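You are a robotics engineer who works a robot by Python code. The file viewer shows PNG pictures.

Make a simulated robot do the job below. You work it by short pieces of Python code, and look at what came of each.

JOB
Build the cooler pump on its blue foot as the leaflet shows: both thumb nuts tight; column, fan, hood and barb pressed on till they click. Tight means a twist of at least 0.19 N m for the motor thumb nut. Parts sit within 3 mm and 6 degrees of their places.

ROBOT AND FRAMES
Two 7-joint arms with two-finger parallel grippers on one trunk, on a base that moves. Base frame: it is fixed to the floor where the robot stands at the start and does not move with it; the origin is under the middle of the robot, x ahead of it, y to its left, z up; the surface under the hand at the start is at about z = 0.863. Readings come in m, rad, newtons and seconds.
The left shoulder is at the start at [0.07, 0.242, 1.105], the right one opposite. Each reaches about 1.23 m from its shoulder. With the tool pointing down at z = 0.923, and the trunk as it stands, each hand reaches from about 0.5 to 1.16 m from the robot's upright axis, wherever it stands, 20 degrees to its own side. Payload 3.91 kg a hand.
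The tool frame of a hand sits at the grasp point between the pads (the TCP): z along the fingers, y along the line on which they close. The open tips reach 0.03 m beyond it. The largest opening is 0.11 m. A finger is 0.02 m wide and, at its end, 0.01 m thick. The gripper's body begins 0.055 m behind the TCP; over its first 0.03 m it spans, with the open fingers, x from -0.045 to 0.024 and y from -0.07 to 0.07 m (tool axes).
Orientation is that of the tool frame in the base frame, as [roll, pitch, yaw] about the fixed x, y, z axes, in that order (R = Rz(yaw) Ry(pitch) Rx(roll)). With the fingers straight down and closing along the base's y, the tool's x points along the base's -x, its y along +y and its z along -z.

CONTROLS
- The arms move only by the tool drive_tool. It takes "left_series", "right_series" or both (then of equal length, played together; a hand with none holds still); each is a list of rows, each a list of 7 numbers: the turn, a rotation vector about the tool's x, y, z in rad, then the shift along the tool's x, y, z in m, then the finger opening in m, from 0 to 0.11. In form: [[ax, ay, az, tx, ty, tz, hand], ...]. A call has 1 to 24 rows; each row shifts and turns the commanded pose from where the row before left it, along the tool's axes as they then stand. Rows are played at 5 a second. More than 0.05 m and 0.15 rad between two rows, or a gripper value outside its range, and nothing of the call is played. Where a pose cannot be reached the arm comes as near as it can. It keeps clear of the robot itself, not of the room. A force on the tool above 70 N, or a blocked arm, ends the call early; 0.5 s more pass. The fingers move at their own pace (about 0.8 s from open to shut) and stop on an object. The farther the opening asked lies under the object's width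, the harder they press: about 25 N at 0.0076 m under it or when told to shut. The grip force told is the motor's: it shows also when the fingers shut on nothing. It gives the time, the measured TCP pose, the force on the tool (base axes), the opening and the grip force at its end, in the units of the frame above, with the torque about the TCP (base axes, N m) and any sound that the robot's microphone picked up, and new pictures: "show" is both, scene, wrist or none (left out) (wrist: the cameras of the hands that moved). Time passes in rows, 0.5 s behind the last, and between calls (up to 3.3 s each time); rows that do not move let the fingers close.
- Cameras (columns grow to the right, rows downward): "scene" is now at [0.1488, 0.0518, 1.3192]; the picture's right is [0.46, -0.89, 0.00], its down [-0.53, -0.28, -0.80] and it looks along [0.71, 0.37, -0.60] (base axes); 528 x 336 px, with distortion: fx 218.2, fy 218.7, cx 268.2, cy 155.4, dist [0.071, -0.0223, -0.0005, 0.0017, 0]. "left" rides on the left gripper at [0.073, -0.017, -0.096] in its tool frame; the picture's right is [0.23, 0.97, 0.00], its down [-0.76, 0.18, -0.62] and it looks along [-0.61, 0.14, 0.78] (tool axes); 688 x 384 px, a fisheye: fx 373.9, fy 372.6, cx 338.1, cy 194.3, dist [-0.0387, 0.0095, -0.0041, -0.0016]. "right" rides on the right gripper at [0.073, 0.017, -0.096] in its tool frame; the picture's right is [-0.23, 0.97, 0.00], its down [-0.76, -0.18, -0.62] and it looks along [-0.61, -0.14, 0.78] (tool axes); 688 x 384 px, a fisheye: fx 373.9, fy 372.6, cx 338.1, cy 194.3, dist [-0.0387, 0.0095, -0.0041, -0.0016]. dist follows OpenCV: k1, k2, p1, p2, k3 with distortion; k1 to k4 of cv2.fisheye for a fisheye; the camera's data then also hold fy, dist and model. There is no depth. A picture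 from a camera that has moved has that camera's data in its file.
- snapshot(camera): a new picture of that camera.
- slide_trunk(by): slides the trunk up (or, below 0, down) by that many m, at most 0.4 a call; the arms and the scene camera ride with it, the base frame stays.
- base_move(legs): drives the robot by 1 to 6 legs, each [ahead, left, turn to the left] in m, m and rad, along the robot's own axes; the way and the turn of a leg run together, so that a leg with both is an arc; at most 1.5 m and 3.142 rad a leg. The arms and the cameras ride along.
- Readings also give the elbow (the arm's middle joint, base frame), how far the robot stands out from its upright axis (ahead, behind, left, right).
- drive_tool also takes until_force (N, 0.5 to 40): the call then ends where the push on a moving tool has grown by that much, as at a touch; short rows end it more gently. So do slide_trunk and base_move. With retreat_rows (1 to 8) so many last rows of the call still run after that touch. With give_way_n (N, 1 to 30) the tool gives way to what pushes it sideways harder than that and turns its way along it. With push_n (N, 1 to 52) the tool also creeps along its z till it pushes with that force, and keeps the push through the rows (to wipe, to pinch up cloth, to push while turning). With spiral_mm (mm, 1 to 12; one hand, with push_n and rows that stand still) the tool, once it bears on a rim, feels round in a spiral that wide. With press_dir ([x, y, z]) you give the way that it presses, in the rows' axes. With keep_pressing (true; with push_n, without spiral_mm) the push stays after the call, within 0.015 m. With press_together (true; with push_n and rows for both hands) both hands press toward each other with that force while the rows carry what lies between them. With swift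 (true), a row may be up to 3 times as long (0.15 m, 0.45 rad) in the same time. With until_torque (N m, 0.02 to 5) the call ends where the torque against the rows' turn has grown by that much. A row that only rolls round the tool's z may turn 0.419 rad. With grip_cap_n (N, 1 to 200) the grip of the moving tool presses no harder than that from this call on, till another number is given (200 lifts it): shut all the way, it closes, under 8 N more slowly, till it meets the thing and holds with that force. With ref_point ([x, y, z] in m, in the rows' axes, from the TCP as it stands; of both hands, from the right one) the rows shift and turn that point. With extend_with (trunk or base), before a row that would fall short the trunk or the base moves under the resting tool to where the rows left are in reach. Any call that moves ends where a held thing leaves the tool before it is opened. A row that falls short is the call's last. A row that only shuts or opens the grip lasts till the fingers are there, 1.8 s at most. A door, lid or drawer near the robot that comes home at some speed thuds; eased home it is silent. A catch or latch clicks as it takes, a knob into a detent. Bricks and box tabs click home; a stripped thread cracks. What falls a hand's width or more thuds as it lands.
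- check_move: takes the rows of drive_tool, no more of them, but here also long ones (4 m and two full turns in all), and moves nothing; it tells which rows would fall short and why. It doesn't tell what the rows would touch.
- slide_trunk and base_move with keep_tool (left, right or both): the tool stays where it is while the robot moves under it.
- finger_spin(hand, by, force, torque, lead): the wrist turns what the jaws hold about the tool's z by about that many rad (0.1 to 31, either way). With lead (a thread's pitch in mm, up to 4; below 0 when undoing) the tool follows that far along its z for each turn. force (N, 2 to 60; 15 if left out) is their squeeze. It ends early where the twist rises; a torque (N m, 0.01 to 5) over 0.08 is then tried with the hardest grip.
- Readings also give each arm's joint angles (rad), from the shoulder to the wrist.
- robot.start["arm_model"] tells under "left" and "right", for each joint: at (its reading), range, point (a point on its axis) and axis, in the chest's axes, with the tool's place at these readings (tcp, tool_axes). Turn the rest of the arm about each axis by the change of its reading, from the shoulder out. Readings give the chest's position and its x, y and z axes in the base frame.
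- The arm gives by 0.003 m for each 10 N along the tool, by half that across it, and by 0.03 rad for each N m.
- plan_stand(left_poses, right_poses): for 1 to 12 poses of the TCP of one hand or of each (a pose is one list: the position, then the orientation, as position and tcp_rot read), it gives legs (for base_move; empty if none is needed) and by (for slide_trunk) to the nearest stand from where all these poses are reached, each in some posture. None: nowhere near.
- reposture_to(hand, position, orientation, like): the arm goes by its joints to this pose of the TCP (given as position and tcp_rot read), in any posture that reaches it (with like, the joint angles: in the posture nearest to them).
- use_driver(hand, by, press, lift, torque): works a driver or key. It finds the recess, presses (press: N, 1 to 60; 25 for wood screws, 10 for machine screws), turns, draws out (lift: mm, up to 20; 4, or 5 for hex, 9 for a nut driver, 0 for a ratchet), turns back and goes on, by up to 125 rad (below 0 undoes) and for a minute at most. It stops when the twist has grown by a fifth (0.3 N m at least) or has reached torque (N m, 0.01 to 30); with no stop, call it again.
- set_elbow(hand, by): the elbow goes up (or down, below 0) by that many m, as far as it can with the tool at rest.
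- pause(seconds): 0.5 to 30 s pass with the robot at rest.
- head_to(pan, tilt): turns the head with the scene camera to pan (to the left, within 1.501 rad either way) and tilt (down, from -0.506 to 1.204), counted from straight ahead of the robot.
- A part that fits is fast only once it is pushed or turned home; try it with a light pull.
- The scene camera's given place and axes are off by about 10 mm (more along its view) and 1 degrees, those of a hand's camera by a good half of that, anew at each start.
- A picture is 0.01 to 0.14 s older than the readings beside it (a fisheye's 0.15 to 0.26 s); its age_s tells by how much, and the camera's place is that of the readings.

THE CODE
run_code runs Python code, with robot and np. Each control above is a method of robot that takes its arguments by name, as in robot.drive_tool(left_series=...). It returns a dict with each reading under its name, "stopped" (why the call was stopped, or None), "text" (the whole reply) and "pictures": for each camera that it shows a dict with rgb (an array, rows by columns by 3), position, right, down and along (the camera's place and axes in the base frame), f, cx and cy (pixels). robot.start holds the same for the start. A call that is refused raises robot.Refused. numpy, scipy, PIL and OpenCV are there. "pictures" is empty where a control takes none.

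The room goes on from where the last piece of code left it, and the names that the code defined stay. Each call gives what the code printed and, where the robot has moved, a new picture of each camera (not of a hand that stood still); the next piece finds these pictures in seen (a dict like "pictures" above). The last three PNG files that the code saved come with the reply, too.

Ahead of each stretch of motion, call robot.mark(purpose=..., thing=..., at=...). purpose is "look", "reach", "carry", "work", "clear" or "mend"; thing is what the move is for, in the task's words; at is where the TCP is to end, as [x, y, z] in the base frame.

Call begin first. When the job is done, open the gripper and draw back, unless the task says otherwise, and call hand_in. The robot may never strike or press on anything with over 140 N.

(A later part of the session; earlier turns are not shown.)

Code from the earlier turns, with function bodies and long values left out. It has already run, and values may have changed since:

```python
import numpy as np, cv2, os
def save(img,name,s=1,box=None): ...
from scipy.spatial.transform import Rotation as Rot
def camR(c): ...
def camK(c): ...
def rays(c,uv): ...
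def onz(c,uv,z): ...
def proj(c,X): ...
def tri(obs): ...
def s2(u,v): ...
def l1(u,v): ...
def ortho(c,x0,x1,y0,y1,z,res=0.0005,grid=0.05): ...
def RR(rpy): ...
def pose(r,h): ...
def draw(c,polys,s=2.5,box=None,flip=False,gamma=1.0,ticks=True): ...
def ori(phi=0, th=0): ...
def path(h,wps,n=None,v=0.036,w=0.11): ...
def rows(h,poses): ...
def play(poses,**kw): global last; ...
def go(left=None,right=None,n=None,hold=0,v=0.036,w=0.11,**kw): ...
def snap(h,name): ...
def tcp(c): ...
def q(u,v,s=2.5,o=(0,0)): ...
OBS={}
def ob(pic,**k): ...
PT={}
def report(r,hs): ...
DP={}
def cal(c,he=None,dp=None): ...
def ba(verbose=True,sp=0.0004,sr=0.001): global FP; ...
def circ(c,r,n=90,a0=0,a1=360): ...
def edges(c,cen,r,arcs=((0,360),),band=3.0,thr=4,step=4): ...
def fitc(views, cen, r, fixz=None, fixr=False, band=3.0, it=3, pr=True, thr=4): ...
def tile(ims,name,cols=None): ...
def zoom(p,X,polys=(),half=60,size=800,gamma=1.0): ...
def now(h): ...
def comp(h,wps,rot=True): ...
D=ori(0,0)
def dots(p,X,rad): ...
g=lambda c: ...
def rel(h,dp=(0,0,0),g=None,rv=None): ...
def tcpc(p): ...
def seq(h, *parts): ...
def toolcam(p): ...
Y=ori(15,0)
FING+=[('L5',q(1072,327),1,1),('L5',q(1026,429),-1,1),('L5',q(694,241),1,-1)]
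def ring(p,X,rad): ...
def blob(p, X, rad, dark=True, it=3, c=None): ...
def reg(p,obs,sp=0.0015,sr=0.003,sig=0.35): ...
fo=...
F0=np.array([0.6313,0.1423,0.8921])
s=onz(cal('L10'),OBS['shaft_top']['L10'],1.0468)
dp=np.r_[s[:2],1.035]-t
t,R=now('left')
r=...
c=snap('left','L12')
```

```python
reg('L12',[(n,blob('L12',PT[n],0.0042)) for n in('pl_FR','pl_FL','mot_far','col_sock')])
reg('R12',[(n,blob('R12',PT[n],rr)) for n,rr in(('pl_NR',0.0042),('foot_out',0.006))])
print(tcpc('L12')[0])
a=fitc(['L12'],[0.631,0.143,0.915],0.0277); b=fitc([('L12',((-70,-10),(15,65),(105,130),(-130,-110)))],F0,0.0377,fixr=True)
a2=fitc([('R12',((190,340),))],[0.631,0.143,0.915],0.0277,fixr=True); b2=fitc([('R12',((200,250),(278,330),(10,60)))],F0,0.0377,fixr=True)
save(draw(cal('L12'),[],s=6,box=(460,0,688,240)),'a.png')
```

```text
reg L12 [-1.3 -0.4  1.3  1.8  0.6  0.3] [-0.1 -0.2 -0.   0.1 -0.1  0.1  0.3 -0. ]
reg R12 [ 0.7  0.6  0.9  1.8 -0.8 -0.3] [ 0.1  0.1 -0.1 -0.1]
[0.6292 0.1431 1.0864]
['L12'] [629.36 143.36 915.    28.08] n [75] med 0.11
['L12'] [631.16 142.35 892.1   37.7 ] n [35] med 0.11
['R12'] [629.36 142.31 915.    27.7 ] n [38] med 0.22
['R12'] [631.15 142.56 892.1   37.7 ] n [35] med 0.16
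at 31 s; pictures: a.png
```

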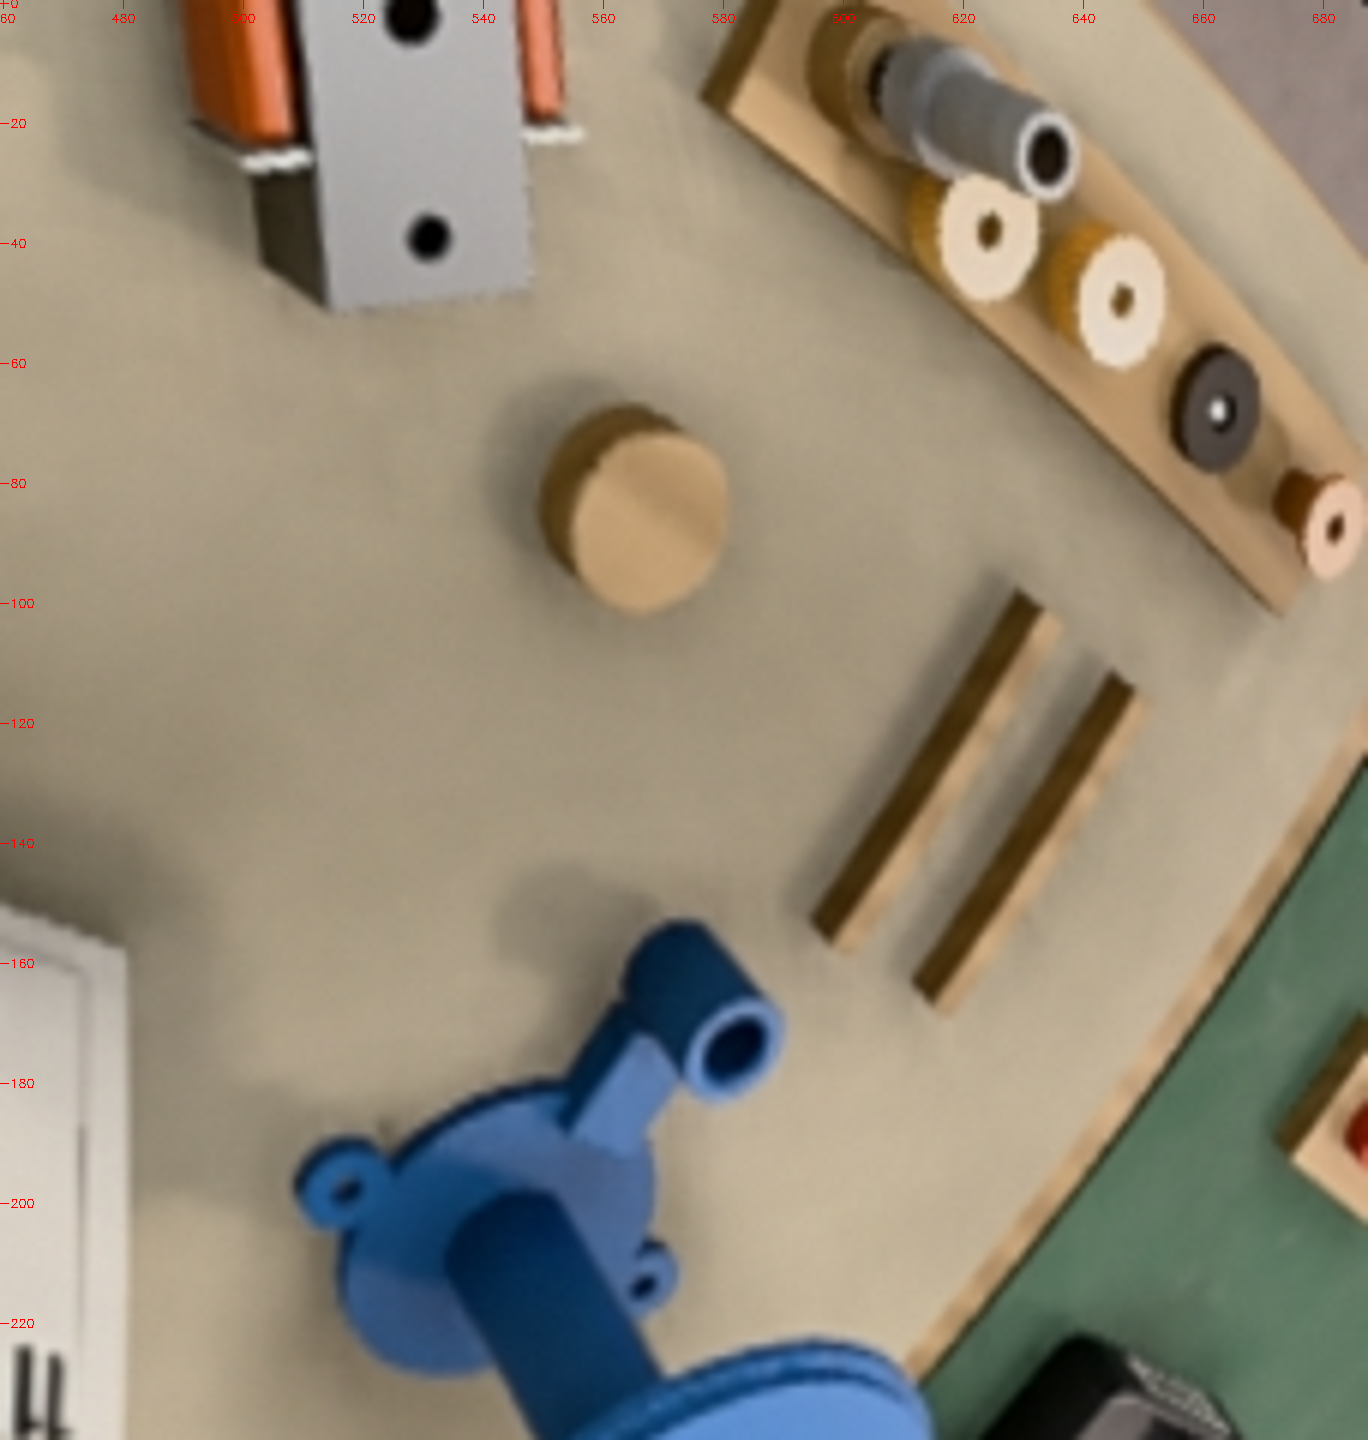

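```python
o6=(460,0); ob('L12',mot_far=q(429,238,6,o6),barb=q(1046,156,6,o6),nut1=q(989,231,6,o6),nut2=q(1121,299,6,o6),sling=q(1218,411,6,o6),bush=q(1334,528,6,o6),col_sock=q(735,1046,6,o6),col_earR=q(345,1191,6,o6),col_earL=q(644,1285,6,o6),pl_FR=blob('L12',PT['pl_FR'],0.0042),pl_FL=blob('L12',PT['pl_FL'],0.0042))
r=go(left=[rel('left',[0.0018,-0.0008,-0.012]),rel('left',[0.0018,-0.0008,-0.036])],n=12,until_force=2.5)
c=snap('left','L13'); d=snap('right','R13'); print(tcp(c)[0]); DP['R13']=DP['R12']
reg('L13',[(n,blob('L13',PT[n],0.0042)) for n in('pl_FR','pl_FL','mot_far','col_sock')]); print(tcpc('L13')[0])
tile([zoom('L13',F0,[],80,900,1),zoom('R13',F0,[],50,900,1)],'a.png')
```

```text
left p [0.634  0.1422 1.0616] dp(mm) [-0.2 -0.6 15.6] dR(mrad) [3. 2. 4.] F [-0.7, 0.1, -1.1] T [0.01, -0.01, 0.0] w 0.0054 g 25.1 elb [0.3895, 0.5619, 1.4026]
   stopped: stopped in row 9 (left hand): the force on the tool changed by as much as was asked; the commanded pose now lies on the row's line, as far along as the tool got {'stopped in row 9 (left hand)': "the force on the tool changed by as much as was asked; the commanded pose now lies on the row's line, as far along as the tool got"}
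[0.6335 0.1423 1.063 ]
reg L13 [-1.   0.9 -0.2  0.4  1.8  1. ] [-0.  -0.2 -0.1  0.1  0.   0.3  0.2 -0.3]
[0.6323 0.1433 1.0627]
at 34 s; pictures: scene, left, a.png
```

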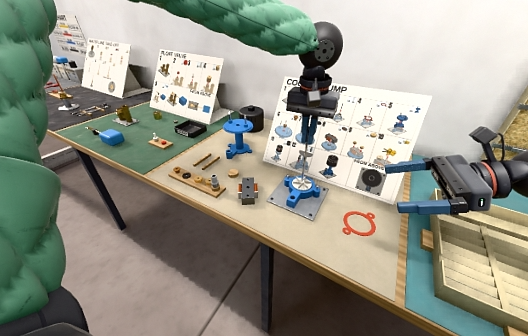

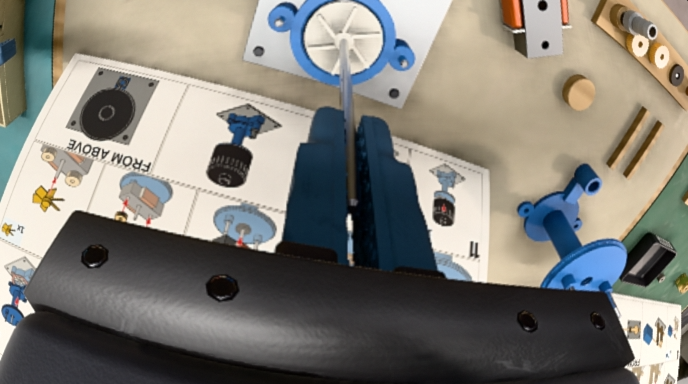

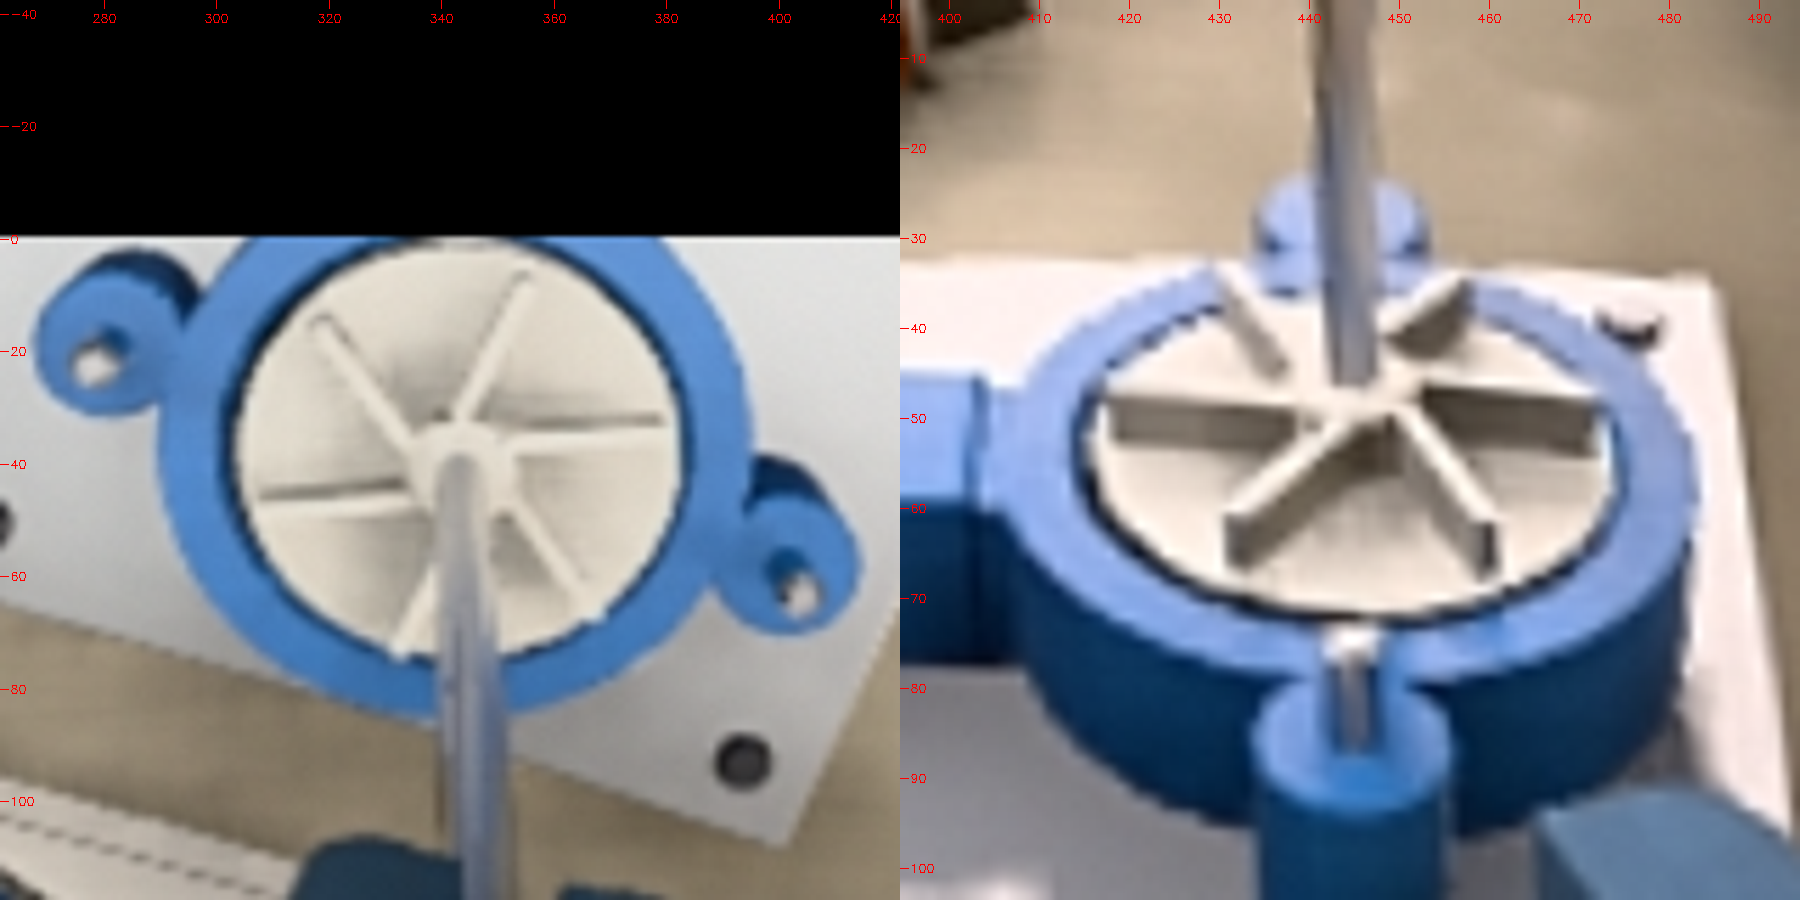

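```python
r=go(left=[rel('left',[-0.0007,-0.0007,-0.003]),rel('left',[-0.0007,-0.0007,-0.014])],n=8,until_force=4)
c=snap('left','L14'); d=snap('right','R14'); print(tcp(c)[0]); DP['R14']=DP['R12']
reg('L14',[(n,blob('L14',PT[n],0.0042)) for n in('pl_FR','pl_FL','mot_far','col_sock')]); print(tcpc('L14')[0])
tile([zoom('L14',F0,[],80,900,1),zoom('R14',F0,[],50,900,1)],'a.png')
```

```text
left p [0.6322 0.1414 1.0517] dp(mm) [-1.1 -0.1  4.1] dR(mrad) [-1. -4. -1.] F [0.1, 0.0, 0.8] T [-0.05, -0.05, 0.0] w 0.0054 g 24.4 elb [0.3921, 0.56, 1.4041]
   stopped: stopped in row 8 (left hand): the force on the tool changed by as much as was asked; the commanded pose now lies on the row's line, as far along as the tool got {'stopped in row 8 (left hand)': "the force on the tool changed by as much as was asked; the commanded pose now lies on the row's line, as far along as the tool got"}
[0.632  0.1419 1.0508]
reg L14 [-0.6 -0.   0.8  2.8  0.4 -0.6] [ 0.  -0.2 -0.1  0.1 -0.1  0.2  0.3 -0.1]
[0.6313 0.1421 1.0517]
at 36 s; pictures: scene, left, a.png
```

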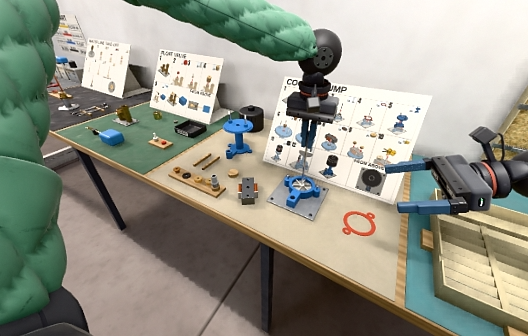

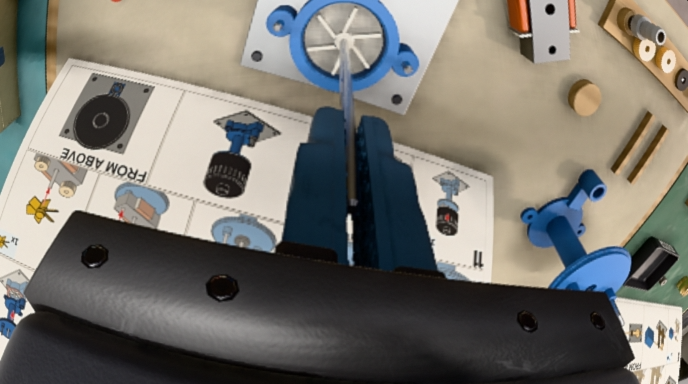

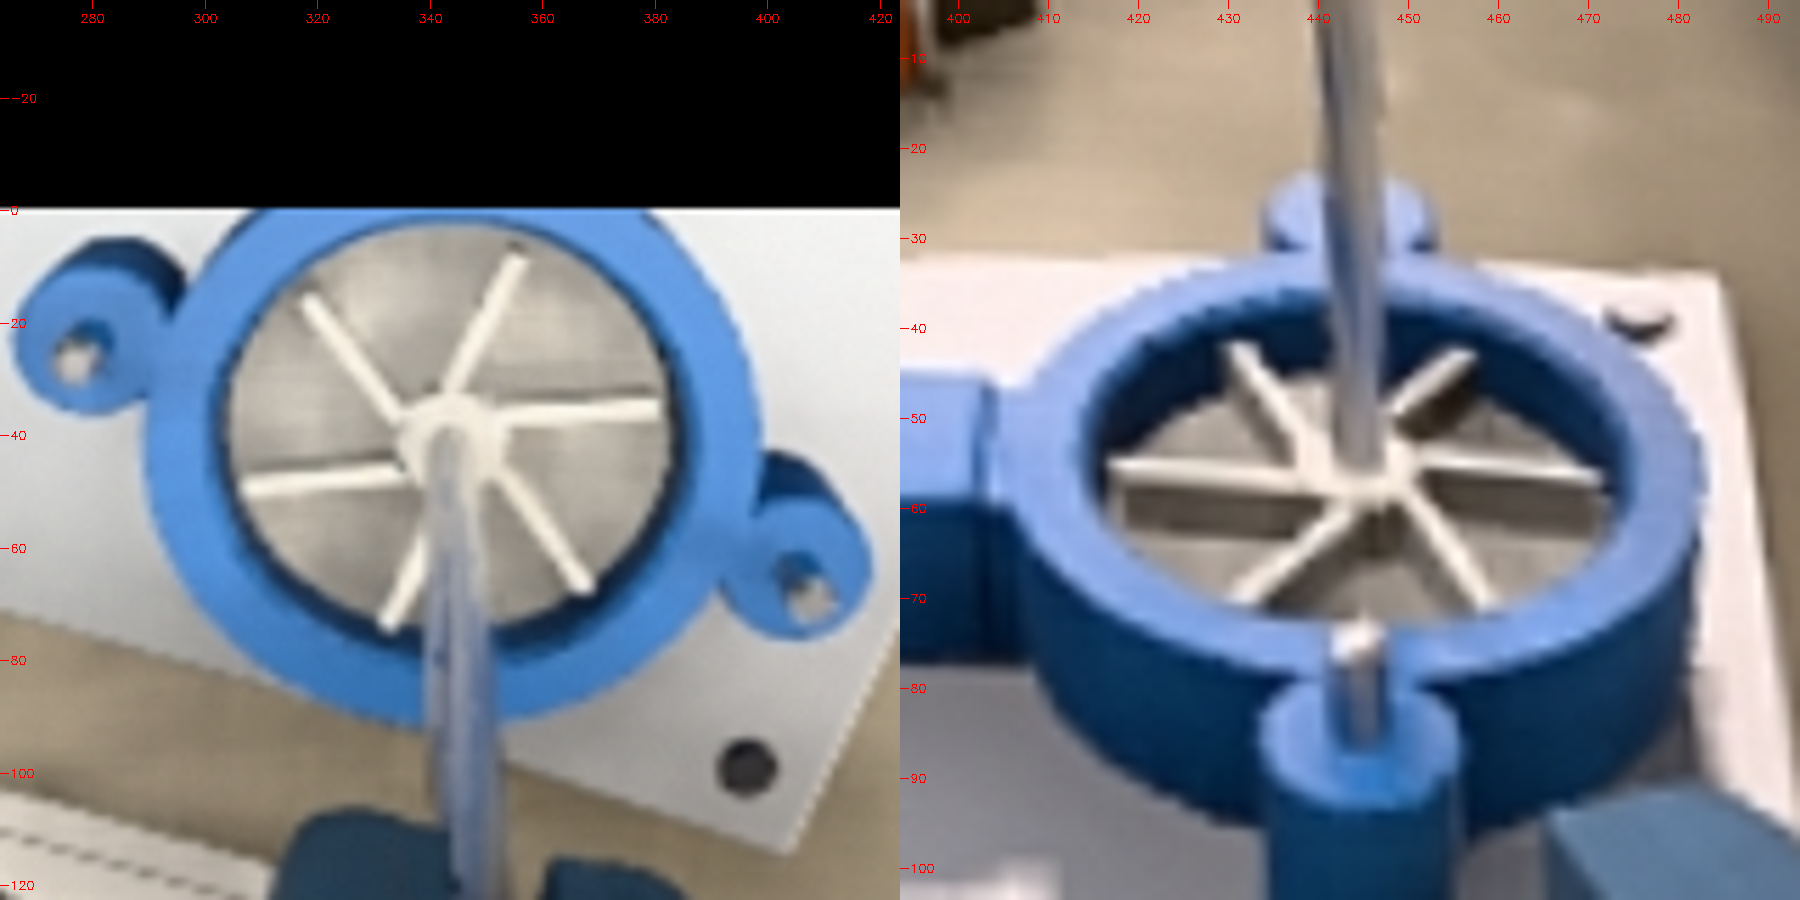

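```python
robot.mark(purpose='clear',thing='impeller shaft',at=[0.632,0.142,1.11])
r=play(seq('left',('g',0.03),('m',[rel('left',[0,0,0.06],0.05)],3)))
robot.mark(purpose='reach',thing='gasket',at=[0.584,-0.054,0.89])
G0=(PT['gas_N']+PT['gas_F'])/2; RG=ori(-80,50); TIP=np.array([-0.0095,0,0.0315])
pg=np.r_[G0[:2],0.863]-RG@TIP; print(pg)
r=go(left=comp('left',[([0.645,0.22,1.13],D,0.08),([0.745,0.43,1.13],D,0.11)]),right=comp('right',[(pg+[0,0,0.015],RG,0.092)]),hold=2,v=0.03)
c=snap('left','L15'); d=snap('right','R15'); print(tcp(c)[0],tcp(d)[0])
save(draw(cal(c),[]),'l.png'); save(draw(cal(d),[circ(G0,0.0375)]),'r.png')
```

```text
left p [0.6324 0.1423 1.1121] dp(mm) [0.2 0.9 0.4] dR(mrad) [-0.  4. -0.] F [0.3, 0.4, -0.1] T [0.02, -0.03, -0.01] w 0.0504 g 0.1 elb [0.3698, 0.5617, 1.4217]
[ 0.583  -0.0425  0.8905]
left p [0.7424 0.43   1.1307] dp(mm) [-1.2  0.  -0.7] dR(mrad) [-3. -1. -3.] F [0.1, -0.3, 0.0] T [0.01, -0.01, 0.02] w 0.1091 g 0.1 elb [0.2965, 0.6759, 1.3336]
right p [ 0.5827 -0.0424  0.9067] dp(mm) [-2.  -2.5  0.2] dR(mrad) [ 2. -1.  0.] F [0.6, -0.1, -1.0] T [0.01, 0.04, -0.01] w 0.0939 g 0.0 elb [0.4183, -0.65, 1.0356]
   stopped: None {'left_mean force': [0.22, -0.21, -0.13], 'right_mean force': [0.18, -0.08, -0.23]}
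[0.744  0.4296 1.131 ] [ 0.5822 -0.042   0.9055]
at 41 s; pictures: scene, right, left, l.png, r.png
```

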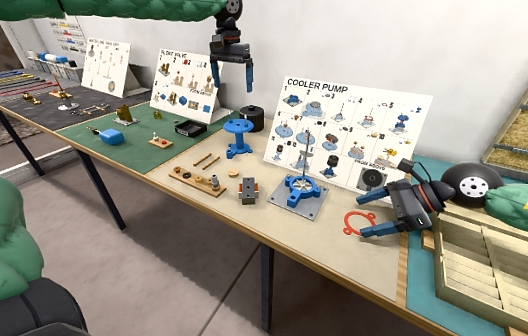

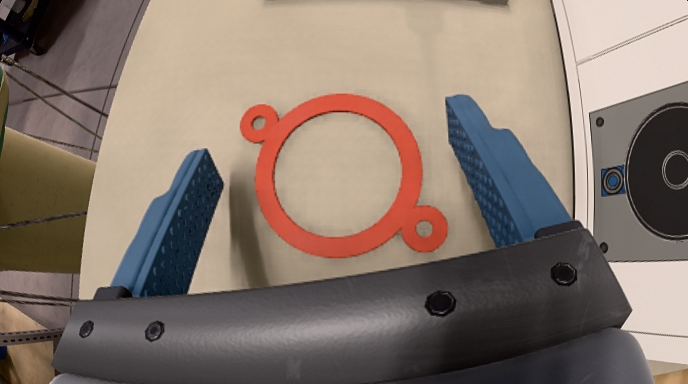

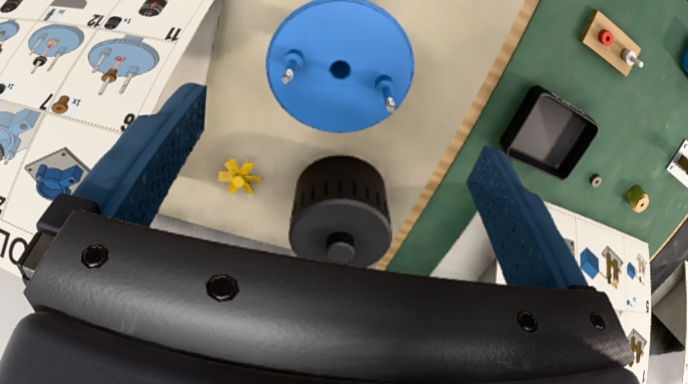

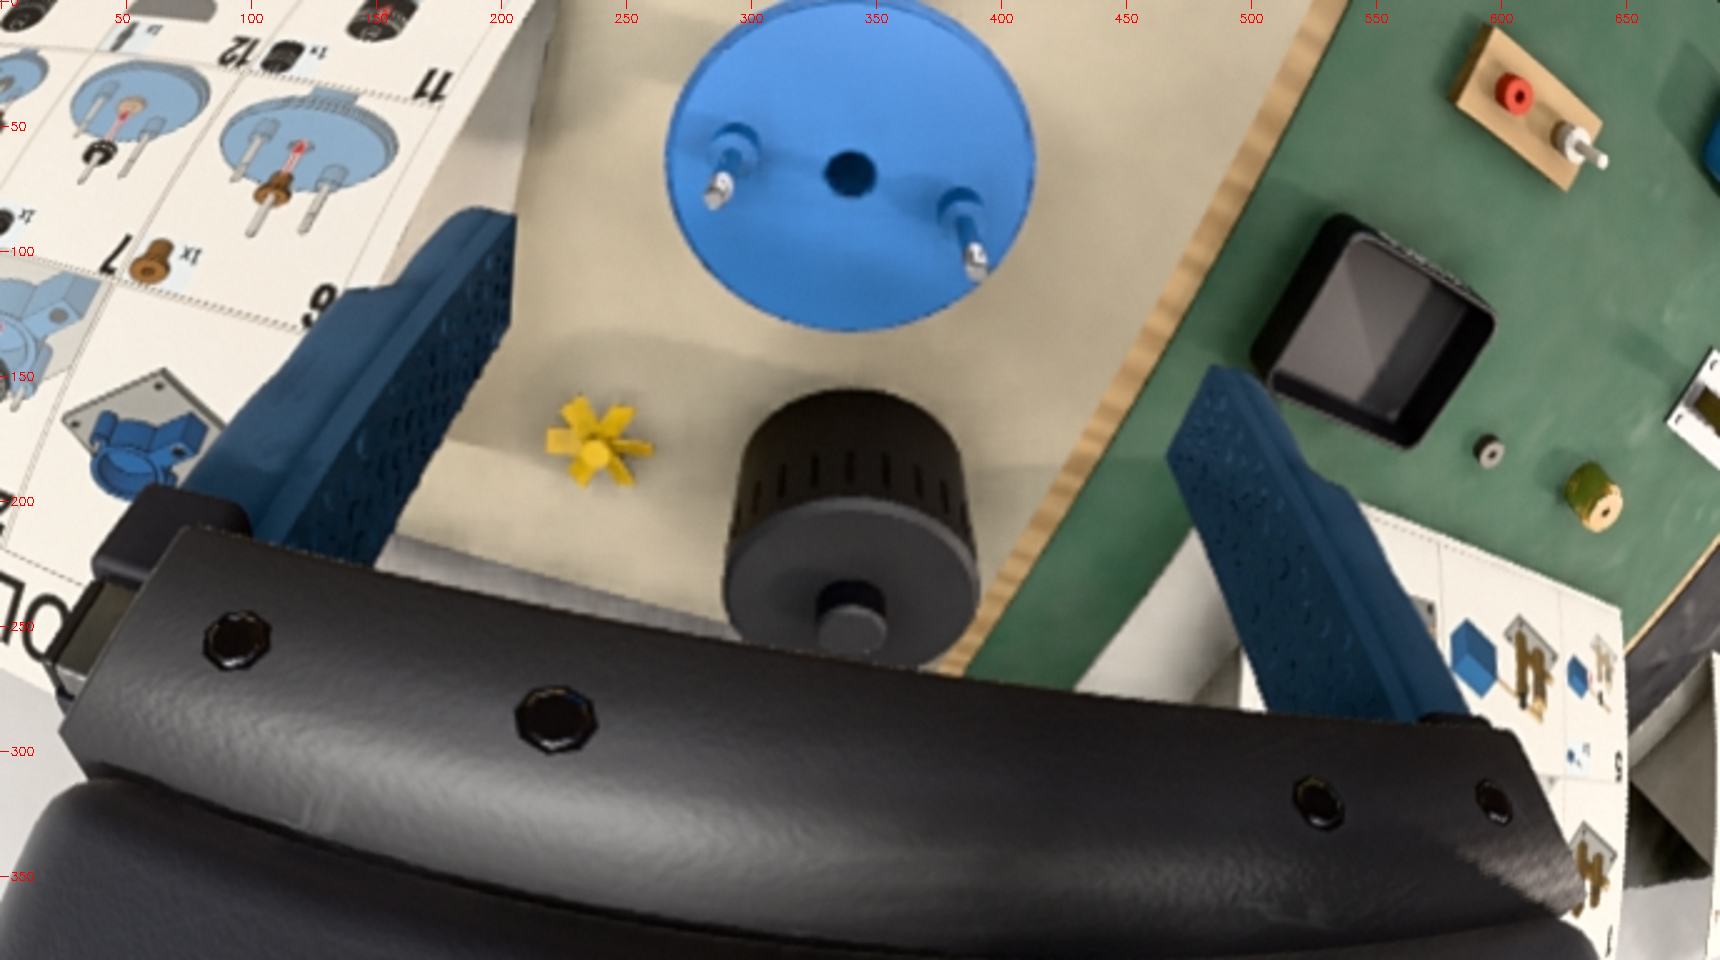

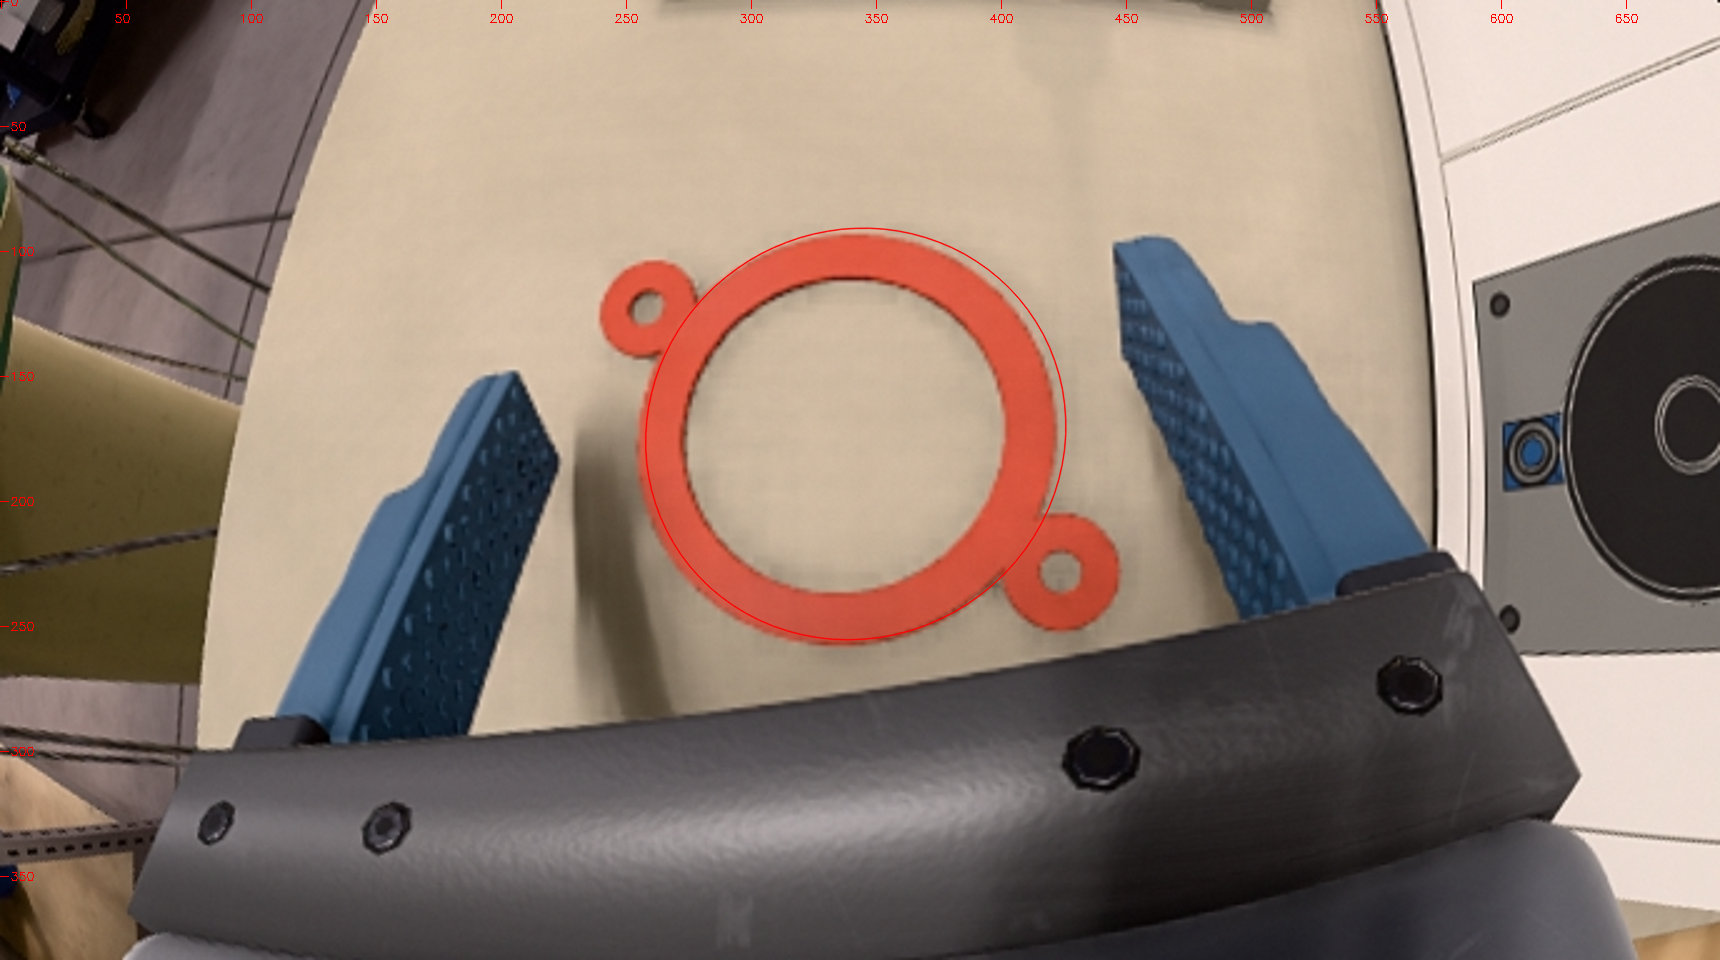

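```python
ob('R15',gas_N=q(649,307),gas_F=q(1061,570))
ob('L15',col_hole=q(850,174),red=q(1519,97),studR=q(713,201),studL=q(977,272),fan=q(595,456),hood=q(851,630))
ob('S2',hood=s2(733,274),studL=s2(603,312))
FING+=[('R15',q(515,371),1,-1),('R15',q(559,461),-1,-1),('R15',q(1114,242),1,1),('R15',q(1122,352),-1,1)]
FING=[f for f in FING if f[0]!='L5']
PT_old=dict(PT)
ba(sp=0.001,sr=0.0025)
print('shift at foot',np.mean([PT[n]-PT_old[n] for n in('pl_FR','pl_FL','pl_NL','pl_NR')],0))
t,R=tcpc('R15'); print(t,Rot.from_matrix(R@RG.T).as_rotvec(),'corner',t+R@TIP)
g1=fitc(['R15'],G0,0.0375); fitc(['R15'],G0,0.0285)
cd=fitc([('L15',((-70,70),))],PT['col_hole'],0.048); fitc(['L15'],PT['col_hole'],0.007); fitc([('L15',((80,130),(230,280)))],PT['col_hole']-[0,0,0.005],0.051)
print(onz(cal('L15'),OBS['fan']['L15'],0.885))
save(draw(cal('L15'),[],s=6,box=(200,0,430,280),gamma=1.2),'a.png')
```

```text
{'left': array([-0.0077, -0.0009,  0.0039,  0.0035, -0.0044, -0.0027]), 'right': array([-0.0039,  0.0025,  0.003 ,  0.0006,  0.0102,  0.0039]), 'scene': array([-0.0019,  0.0153, -0.0047, -0.0317,  0.012 , -0.0072])} [0.0092 0.0296]
cost 89.94500111827381
L1 [-0.2  0.2  0.3 -1.8  0.2  0.9]
L10 [-0.5  0.4  0.  -0.5  0.3  2. ]
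L12 [-0.6 -0.3  0.7  1.4  1.3 -0.5]
L15 [-0.8  0.1 -0.2 -0.2  0.9  0.2]
L2 [ 0.4  0.8 -0.9 -0.2  0.9  0.3]
L3 [ 0.6 -0.7  0.6  1.6 -1.6  1.2]
L4 [-0.8 -0.3  3.4  0.6  0.2 -0.5]
L5 [ 0.9 -0.5 -1.2 -0.3 -1.2 -2.2]
L6 [-1.3 -1.3 -0.2 -0.7  0.7 -4. ]
R1 [ 0.1  0.6 -0.8  1.7 -0.  -3.6]
R15 [ 0.7  0.8  0.3  0.9 -0.4 -1.4]
R2 [ 0.5  1.6 -0.9 -0.1  0.2  5. ]
R3 [ 1.1 -1.4  0.3 -0.1 -1.3 -1.1]
S2 [ 0.  0.  0.  0. -0. -0.]
shaft_top [0.6176 0.5497 1.0467] []
str_c [0.6151 0.3716 0.8774] []
col_hole [0.7645 0.431  0.9657] []
col_sock [0.697  0.4359 0.8892] []
col_earR [0.761  0.3845 0.8682] []
mot_far [0.5863 0.2982 0.8875] []
leafL [0.7237 0.3128 0.8673] []
red [0.6609 0.709  0.8793] [('L4', [-0.4, 0.8])]
pl_FL [0.6729 0.1957 0.869 ] [('R3', [-0.7, 0.2])]
studR [0.7636 0.3969 1.0091] []
pl_NL [0.5602 0.2078 0.8686] []
pl_NR [0.5484 0.093  0.8688] []
pl_FR [0.6603 0.0812 0.8697] []
mot_c [0.5566 0.2824 0.8872] []
foot_out [0.564  0.1496 0.8944] []
pinR [0.6263 0.0966 0.9035] [('L2', [-0.6, 0.8])]
pinL [0.6366 0.1883 0.9037] []
barb [0.5255 0.3736 0.9218] []
nut1 [0.5382 0.4039 0.8842] []
nut2 [0.5339 0.4425 0.8836] []
sling [0.538  0.4927 0.8744] []
bush [0.5422 0.5327 0.8857] []
gas_N [0.5418 0.0006 0.8637] []
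gas_F [ 0.6167 -0.0496  0.8648] []
leafR [ 0.6804 -0.1023  0.867 ] []
col_earL [0.7683 0.4774 0.8673] []
pl_cFL [0.6848 0.2067 0.868 ] [('L3', [0.8, -0.2]), ('L6', [-0.7, 0.1]), ('R2', [-0.2, -1.4])]
mot_c1 [0.6028 0.2877 0.8881] []
bd_c [0.5647 0.5493 0.8719] [('L3', [0.8, -0.5])]
st1 [0.5935 0.4746 0.8698] []
st2 [0.5977 0.5147 0.8712] [('L3', [-0.1, 1.1])]
sd0 [0.6062 0.3505 0.8746] []
sd1 [0.5937 0.3629 0.8767] []
sd2 [0.5933 0.3797 0.877 ] []
sd3 [0.6047 0.3926 0.8764] []
sd4 [0.6212 0.3943 0.8773] []
sd5 [0.6286 0.3859 0.8769] []
sd6 [0.6344 0.3702 0.8774] []
sd7 [0.6259 0.3557 0.8776] []
pl_cNL [0.5502 0.2209 0.867 ] []
studL [0.7692 0.4658 1.0056] []
hood [0.9487 0.4743 0.9653] []
fing None [('L1', [0.0, 0.8]), ('L1', [0.6, -0.1]), ('L3', [-0.1, 1.6]), ('L3', [-1.2, 0.0]), ('L4', [0.9, 0.2]), ('L4', [-0.7, -0.4]), ('L4', [-0.0, -0.9]), ('R1', [-0.6, -0.1]), ('R1', [-0.4, 0.7]), ('R15', [-0.6, 0.7]), ('R15', [-0.1, -1.1])]
shift at foot [-0.0002 -0.0001 -0.0001]
[ 0.583  -0.0411  0.9059] [-0.0031 -0.0031 -0.0009] corner [ 0.58   -0.0234  0.8783]
['R15'] [579.1  -24.65 863.89  37.5 ] n [82] med 0.08
['R15'] [579.28 -24.86 863.89  28.16] n [90] med 0.07
['L15'] [763.65 430.44 965.7   53.4 ] n [16] med 0.05
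['L15'] [764.35 431.18 965.7    7.24] n [90] med 0.1
['L15'] [766.5  431.47 960.7   52.55] n [17] med 0.03
[0.9482 0.3521 0.885 ]
at 41 s; pictures: a.png
```

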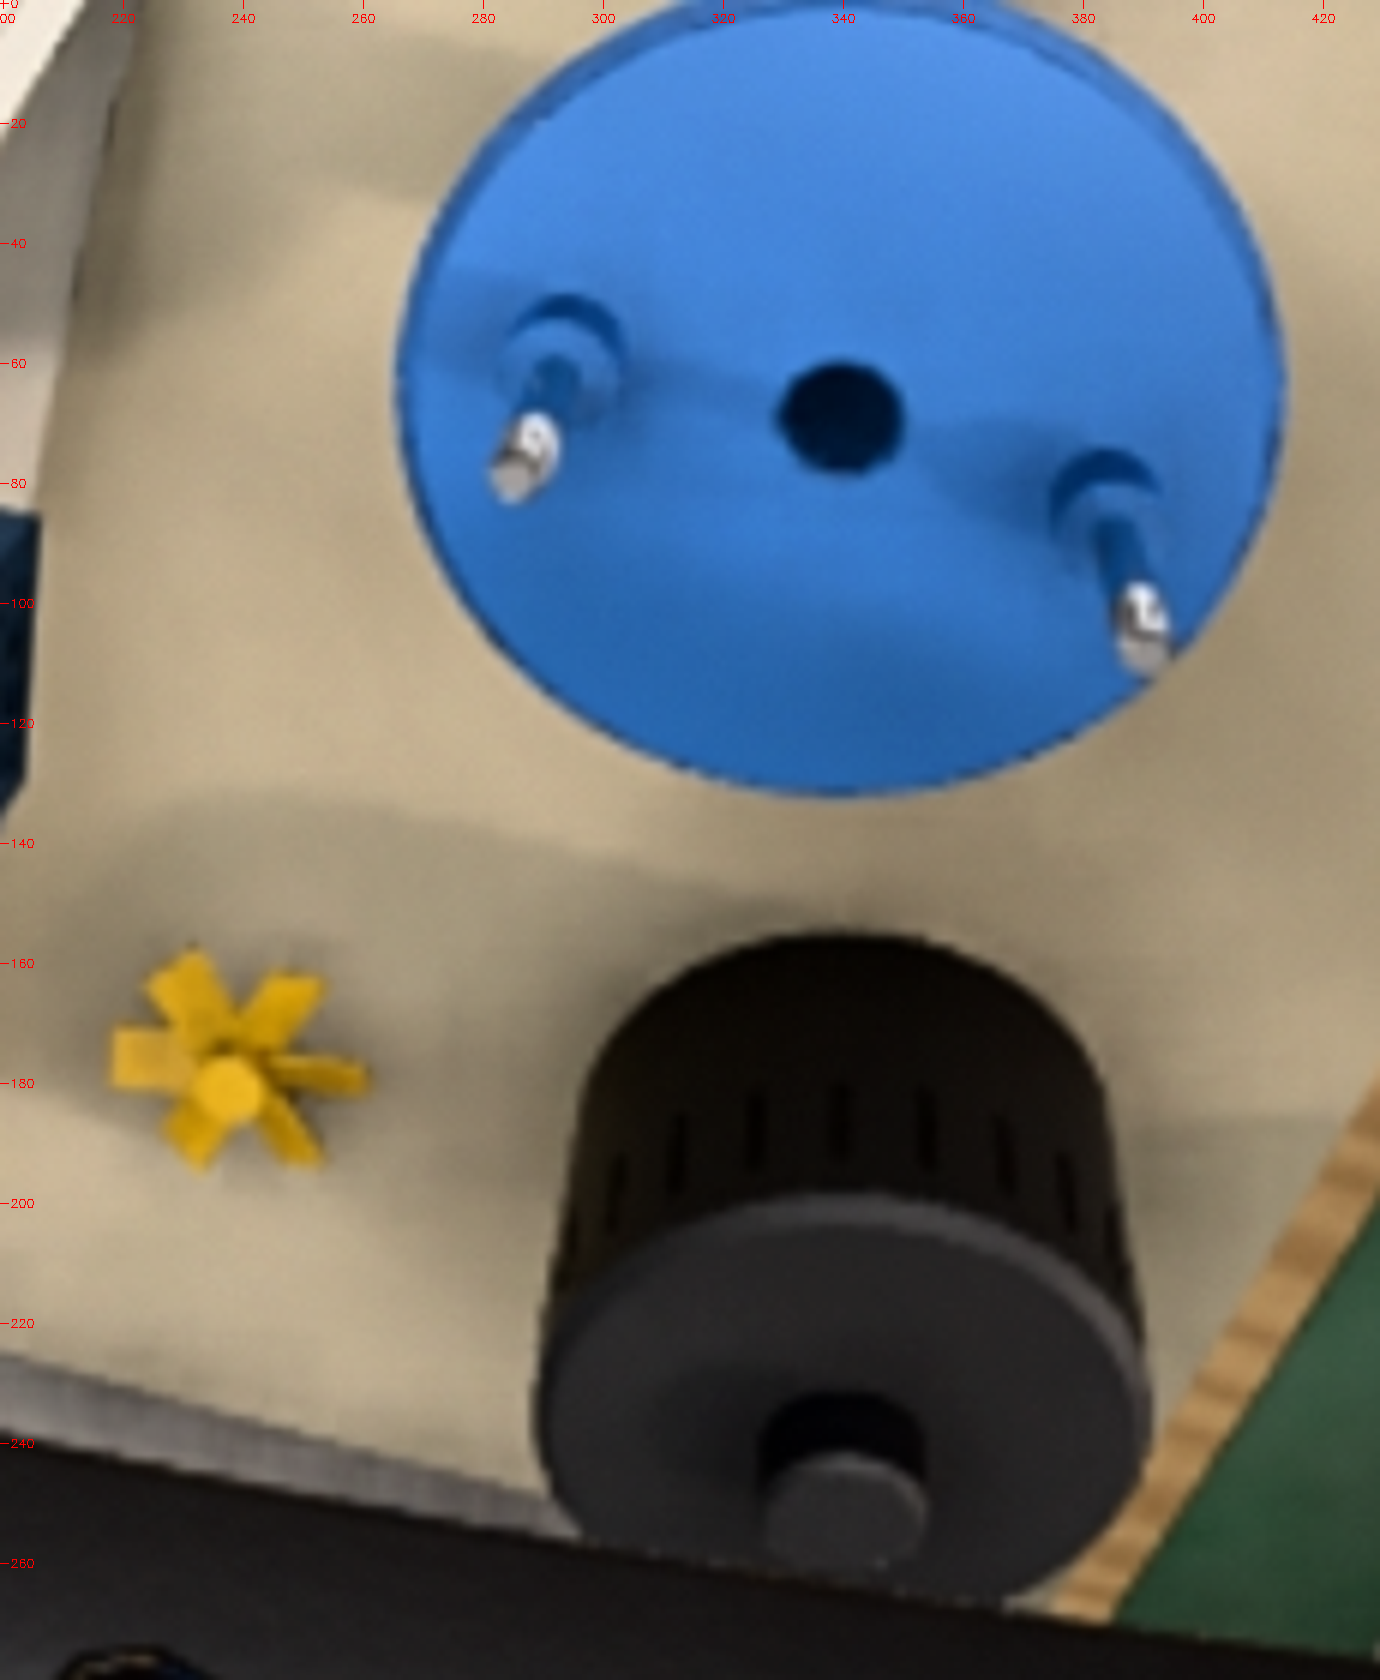

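```python
F0=np.array([0.6311,0.1422,0.892])
r=go(right=[rel('right',[-0.0008,-0.0013,-0.008],0.086,rv=[0.003,0.003,0]),rel('right',[-0.0008,-0.0013,-0.021],0.086,rv=[0.003,0.003,0])],n=9,until_force=4)
d=snap('right','R16'); print(tcp(d)[0],tcp(d)[0]+tcp(d)[1]@TIP)
fitc(['R16'],g1[:3],0.0375,band=5)
save(draw(cal(d),[circ(g1[:3],0.0375)],s=4,box=(150,50,560,300)),'r.png')
```

```text
right p [ 0.5812 -0.0423  0.8902] dp(mm) [-2.7 -1.1  4.7] dR(mrad) [3. 1. 5.] F [-0.1, -0.1, 1.7] T [0.02, -0.04, 0.03] w 0.0848 g 0.0 elb [0.4171, -0.6556, 1.0239]
   stopped: stopped in row 8 (right hand): the force on the tool changed by as much as was asked; the commanded pose now lies on the row's line, as far along as the tool got {'stopped in row 8 (right hand)': "the force on the tool changed by as much as was asked; the commanded pose now lies on the row's line, as far along as the tool got"}
[ 0.58   -0.0425  0.891 ] [ 0.5767 -0.0247  0.8635]
['R16'] [576.08 -24.96 863.89  37.77] n [80] med 0.08
at 43 s; pictures: scene, right, r.png
```

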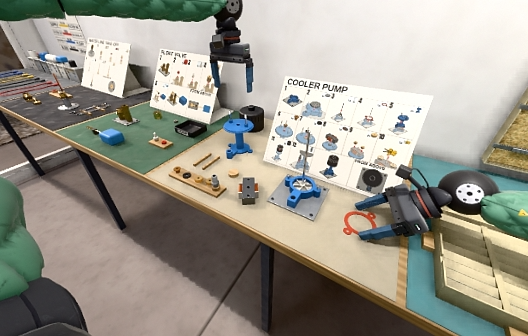

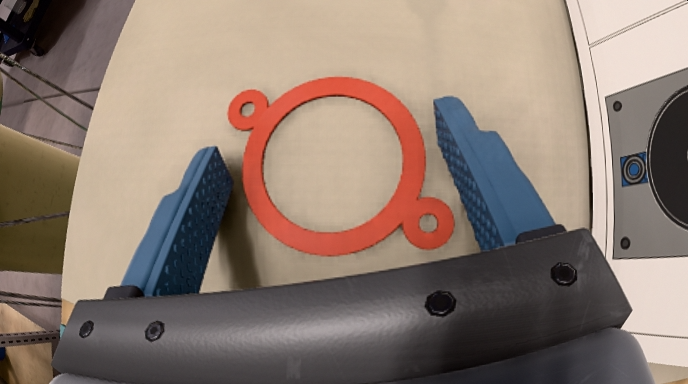

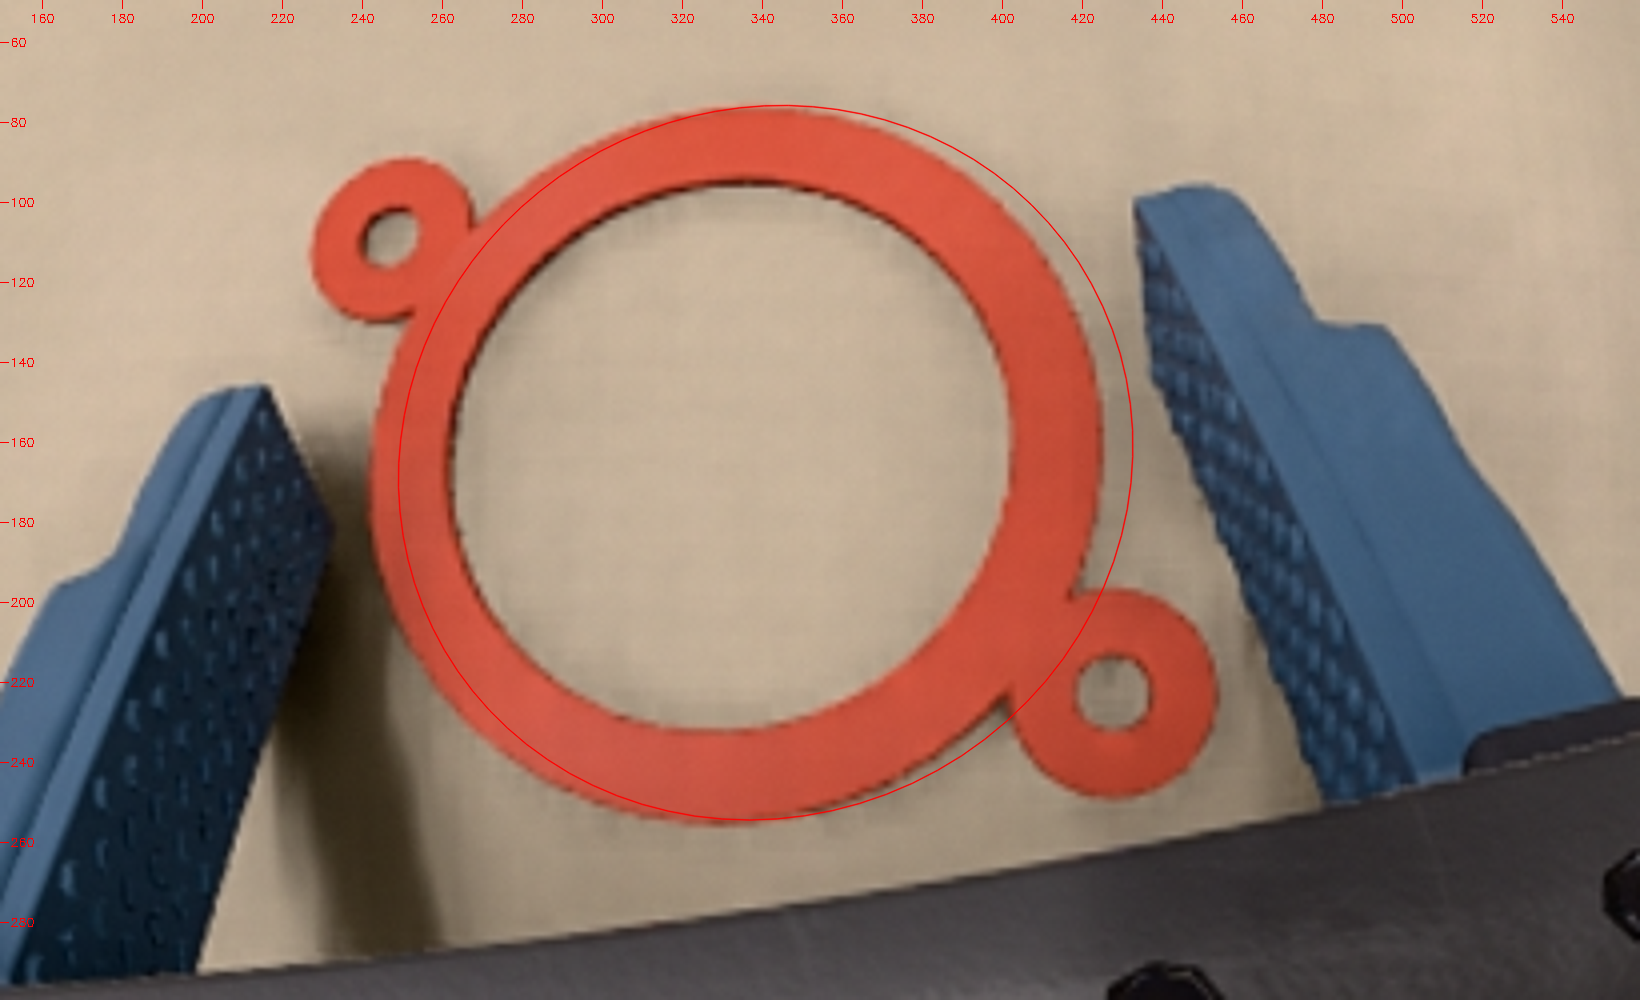

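```python
r=play(seq('right',('m',[rel('right',[0,0,-0.0006])],1),('g',0.06),('h',1)),grip_cap_n=14)
d=snap('right','R17'); print(tcp(d)[0],tcp(d)[0]+tcp(d)[1]@TIP)
g2=fitc(['R17'],g1[:3]-[.002,0,0],0.0375,band=6)
save(draw(cal(d),[circ(g2[:3],g2[3])],s=4,box=(150,50,560,300)),'r.png')
```

```text
right p [ 0.5828 -0.0433  0.891 ] dp(mm) [ 1.6 -1.   1.4] dR(mrad) [ 7. -3. -2.] F [0.2, 0.3, 2.1] T [0.02, -0.04, 0.0] w 0.0596 g 0.0 elb [0.4134, -0.6534, 1.0238]
   stopped: stopped in row 3 (right hand): the held thing left the tool; the commanded pose is now the measured one {'left_mean force': [-0.16, -0.08, 0.02], 'right_mean force': [1.02, -0.4, 5.62], 'stopped in row 3 (right hand)': 'the held thing left the tool; the commanded pose is now the measured one'}
[ 0.5837 -0.0426  0.8919] [ 0.5805 -0.0246  0.8645]
['R17'] [576.11 -23.74 863.89  37.21] n [34] med 0.26
at 46 s; pictures: scene, right, r.png
```

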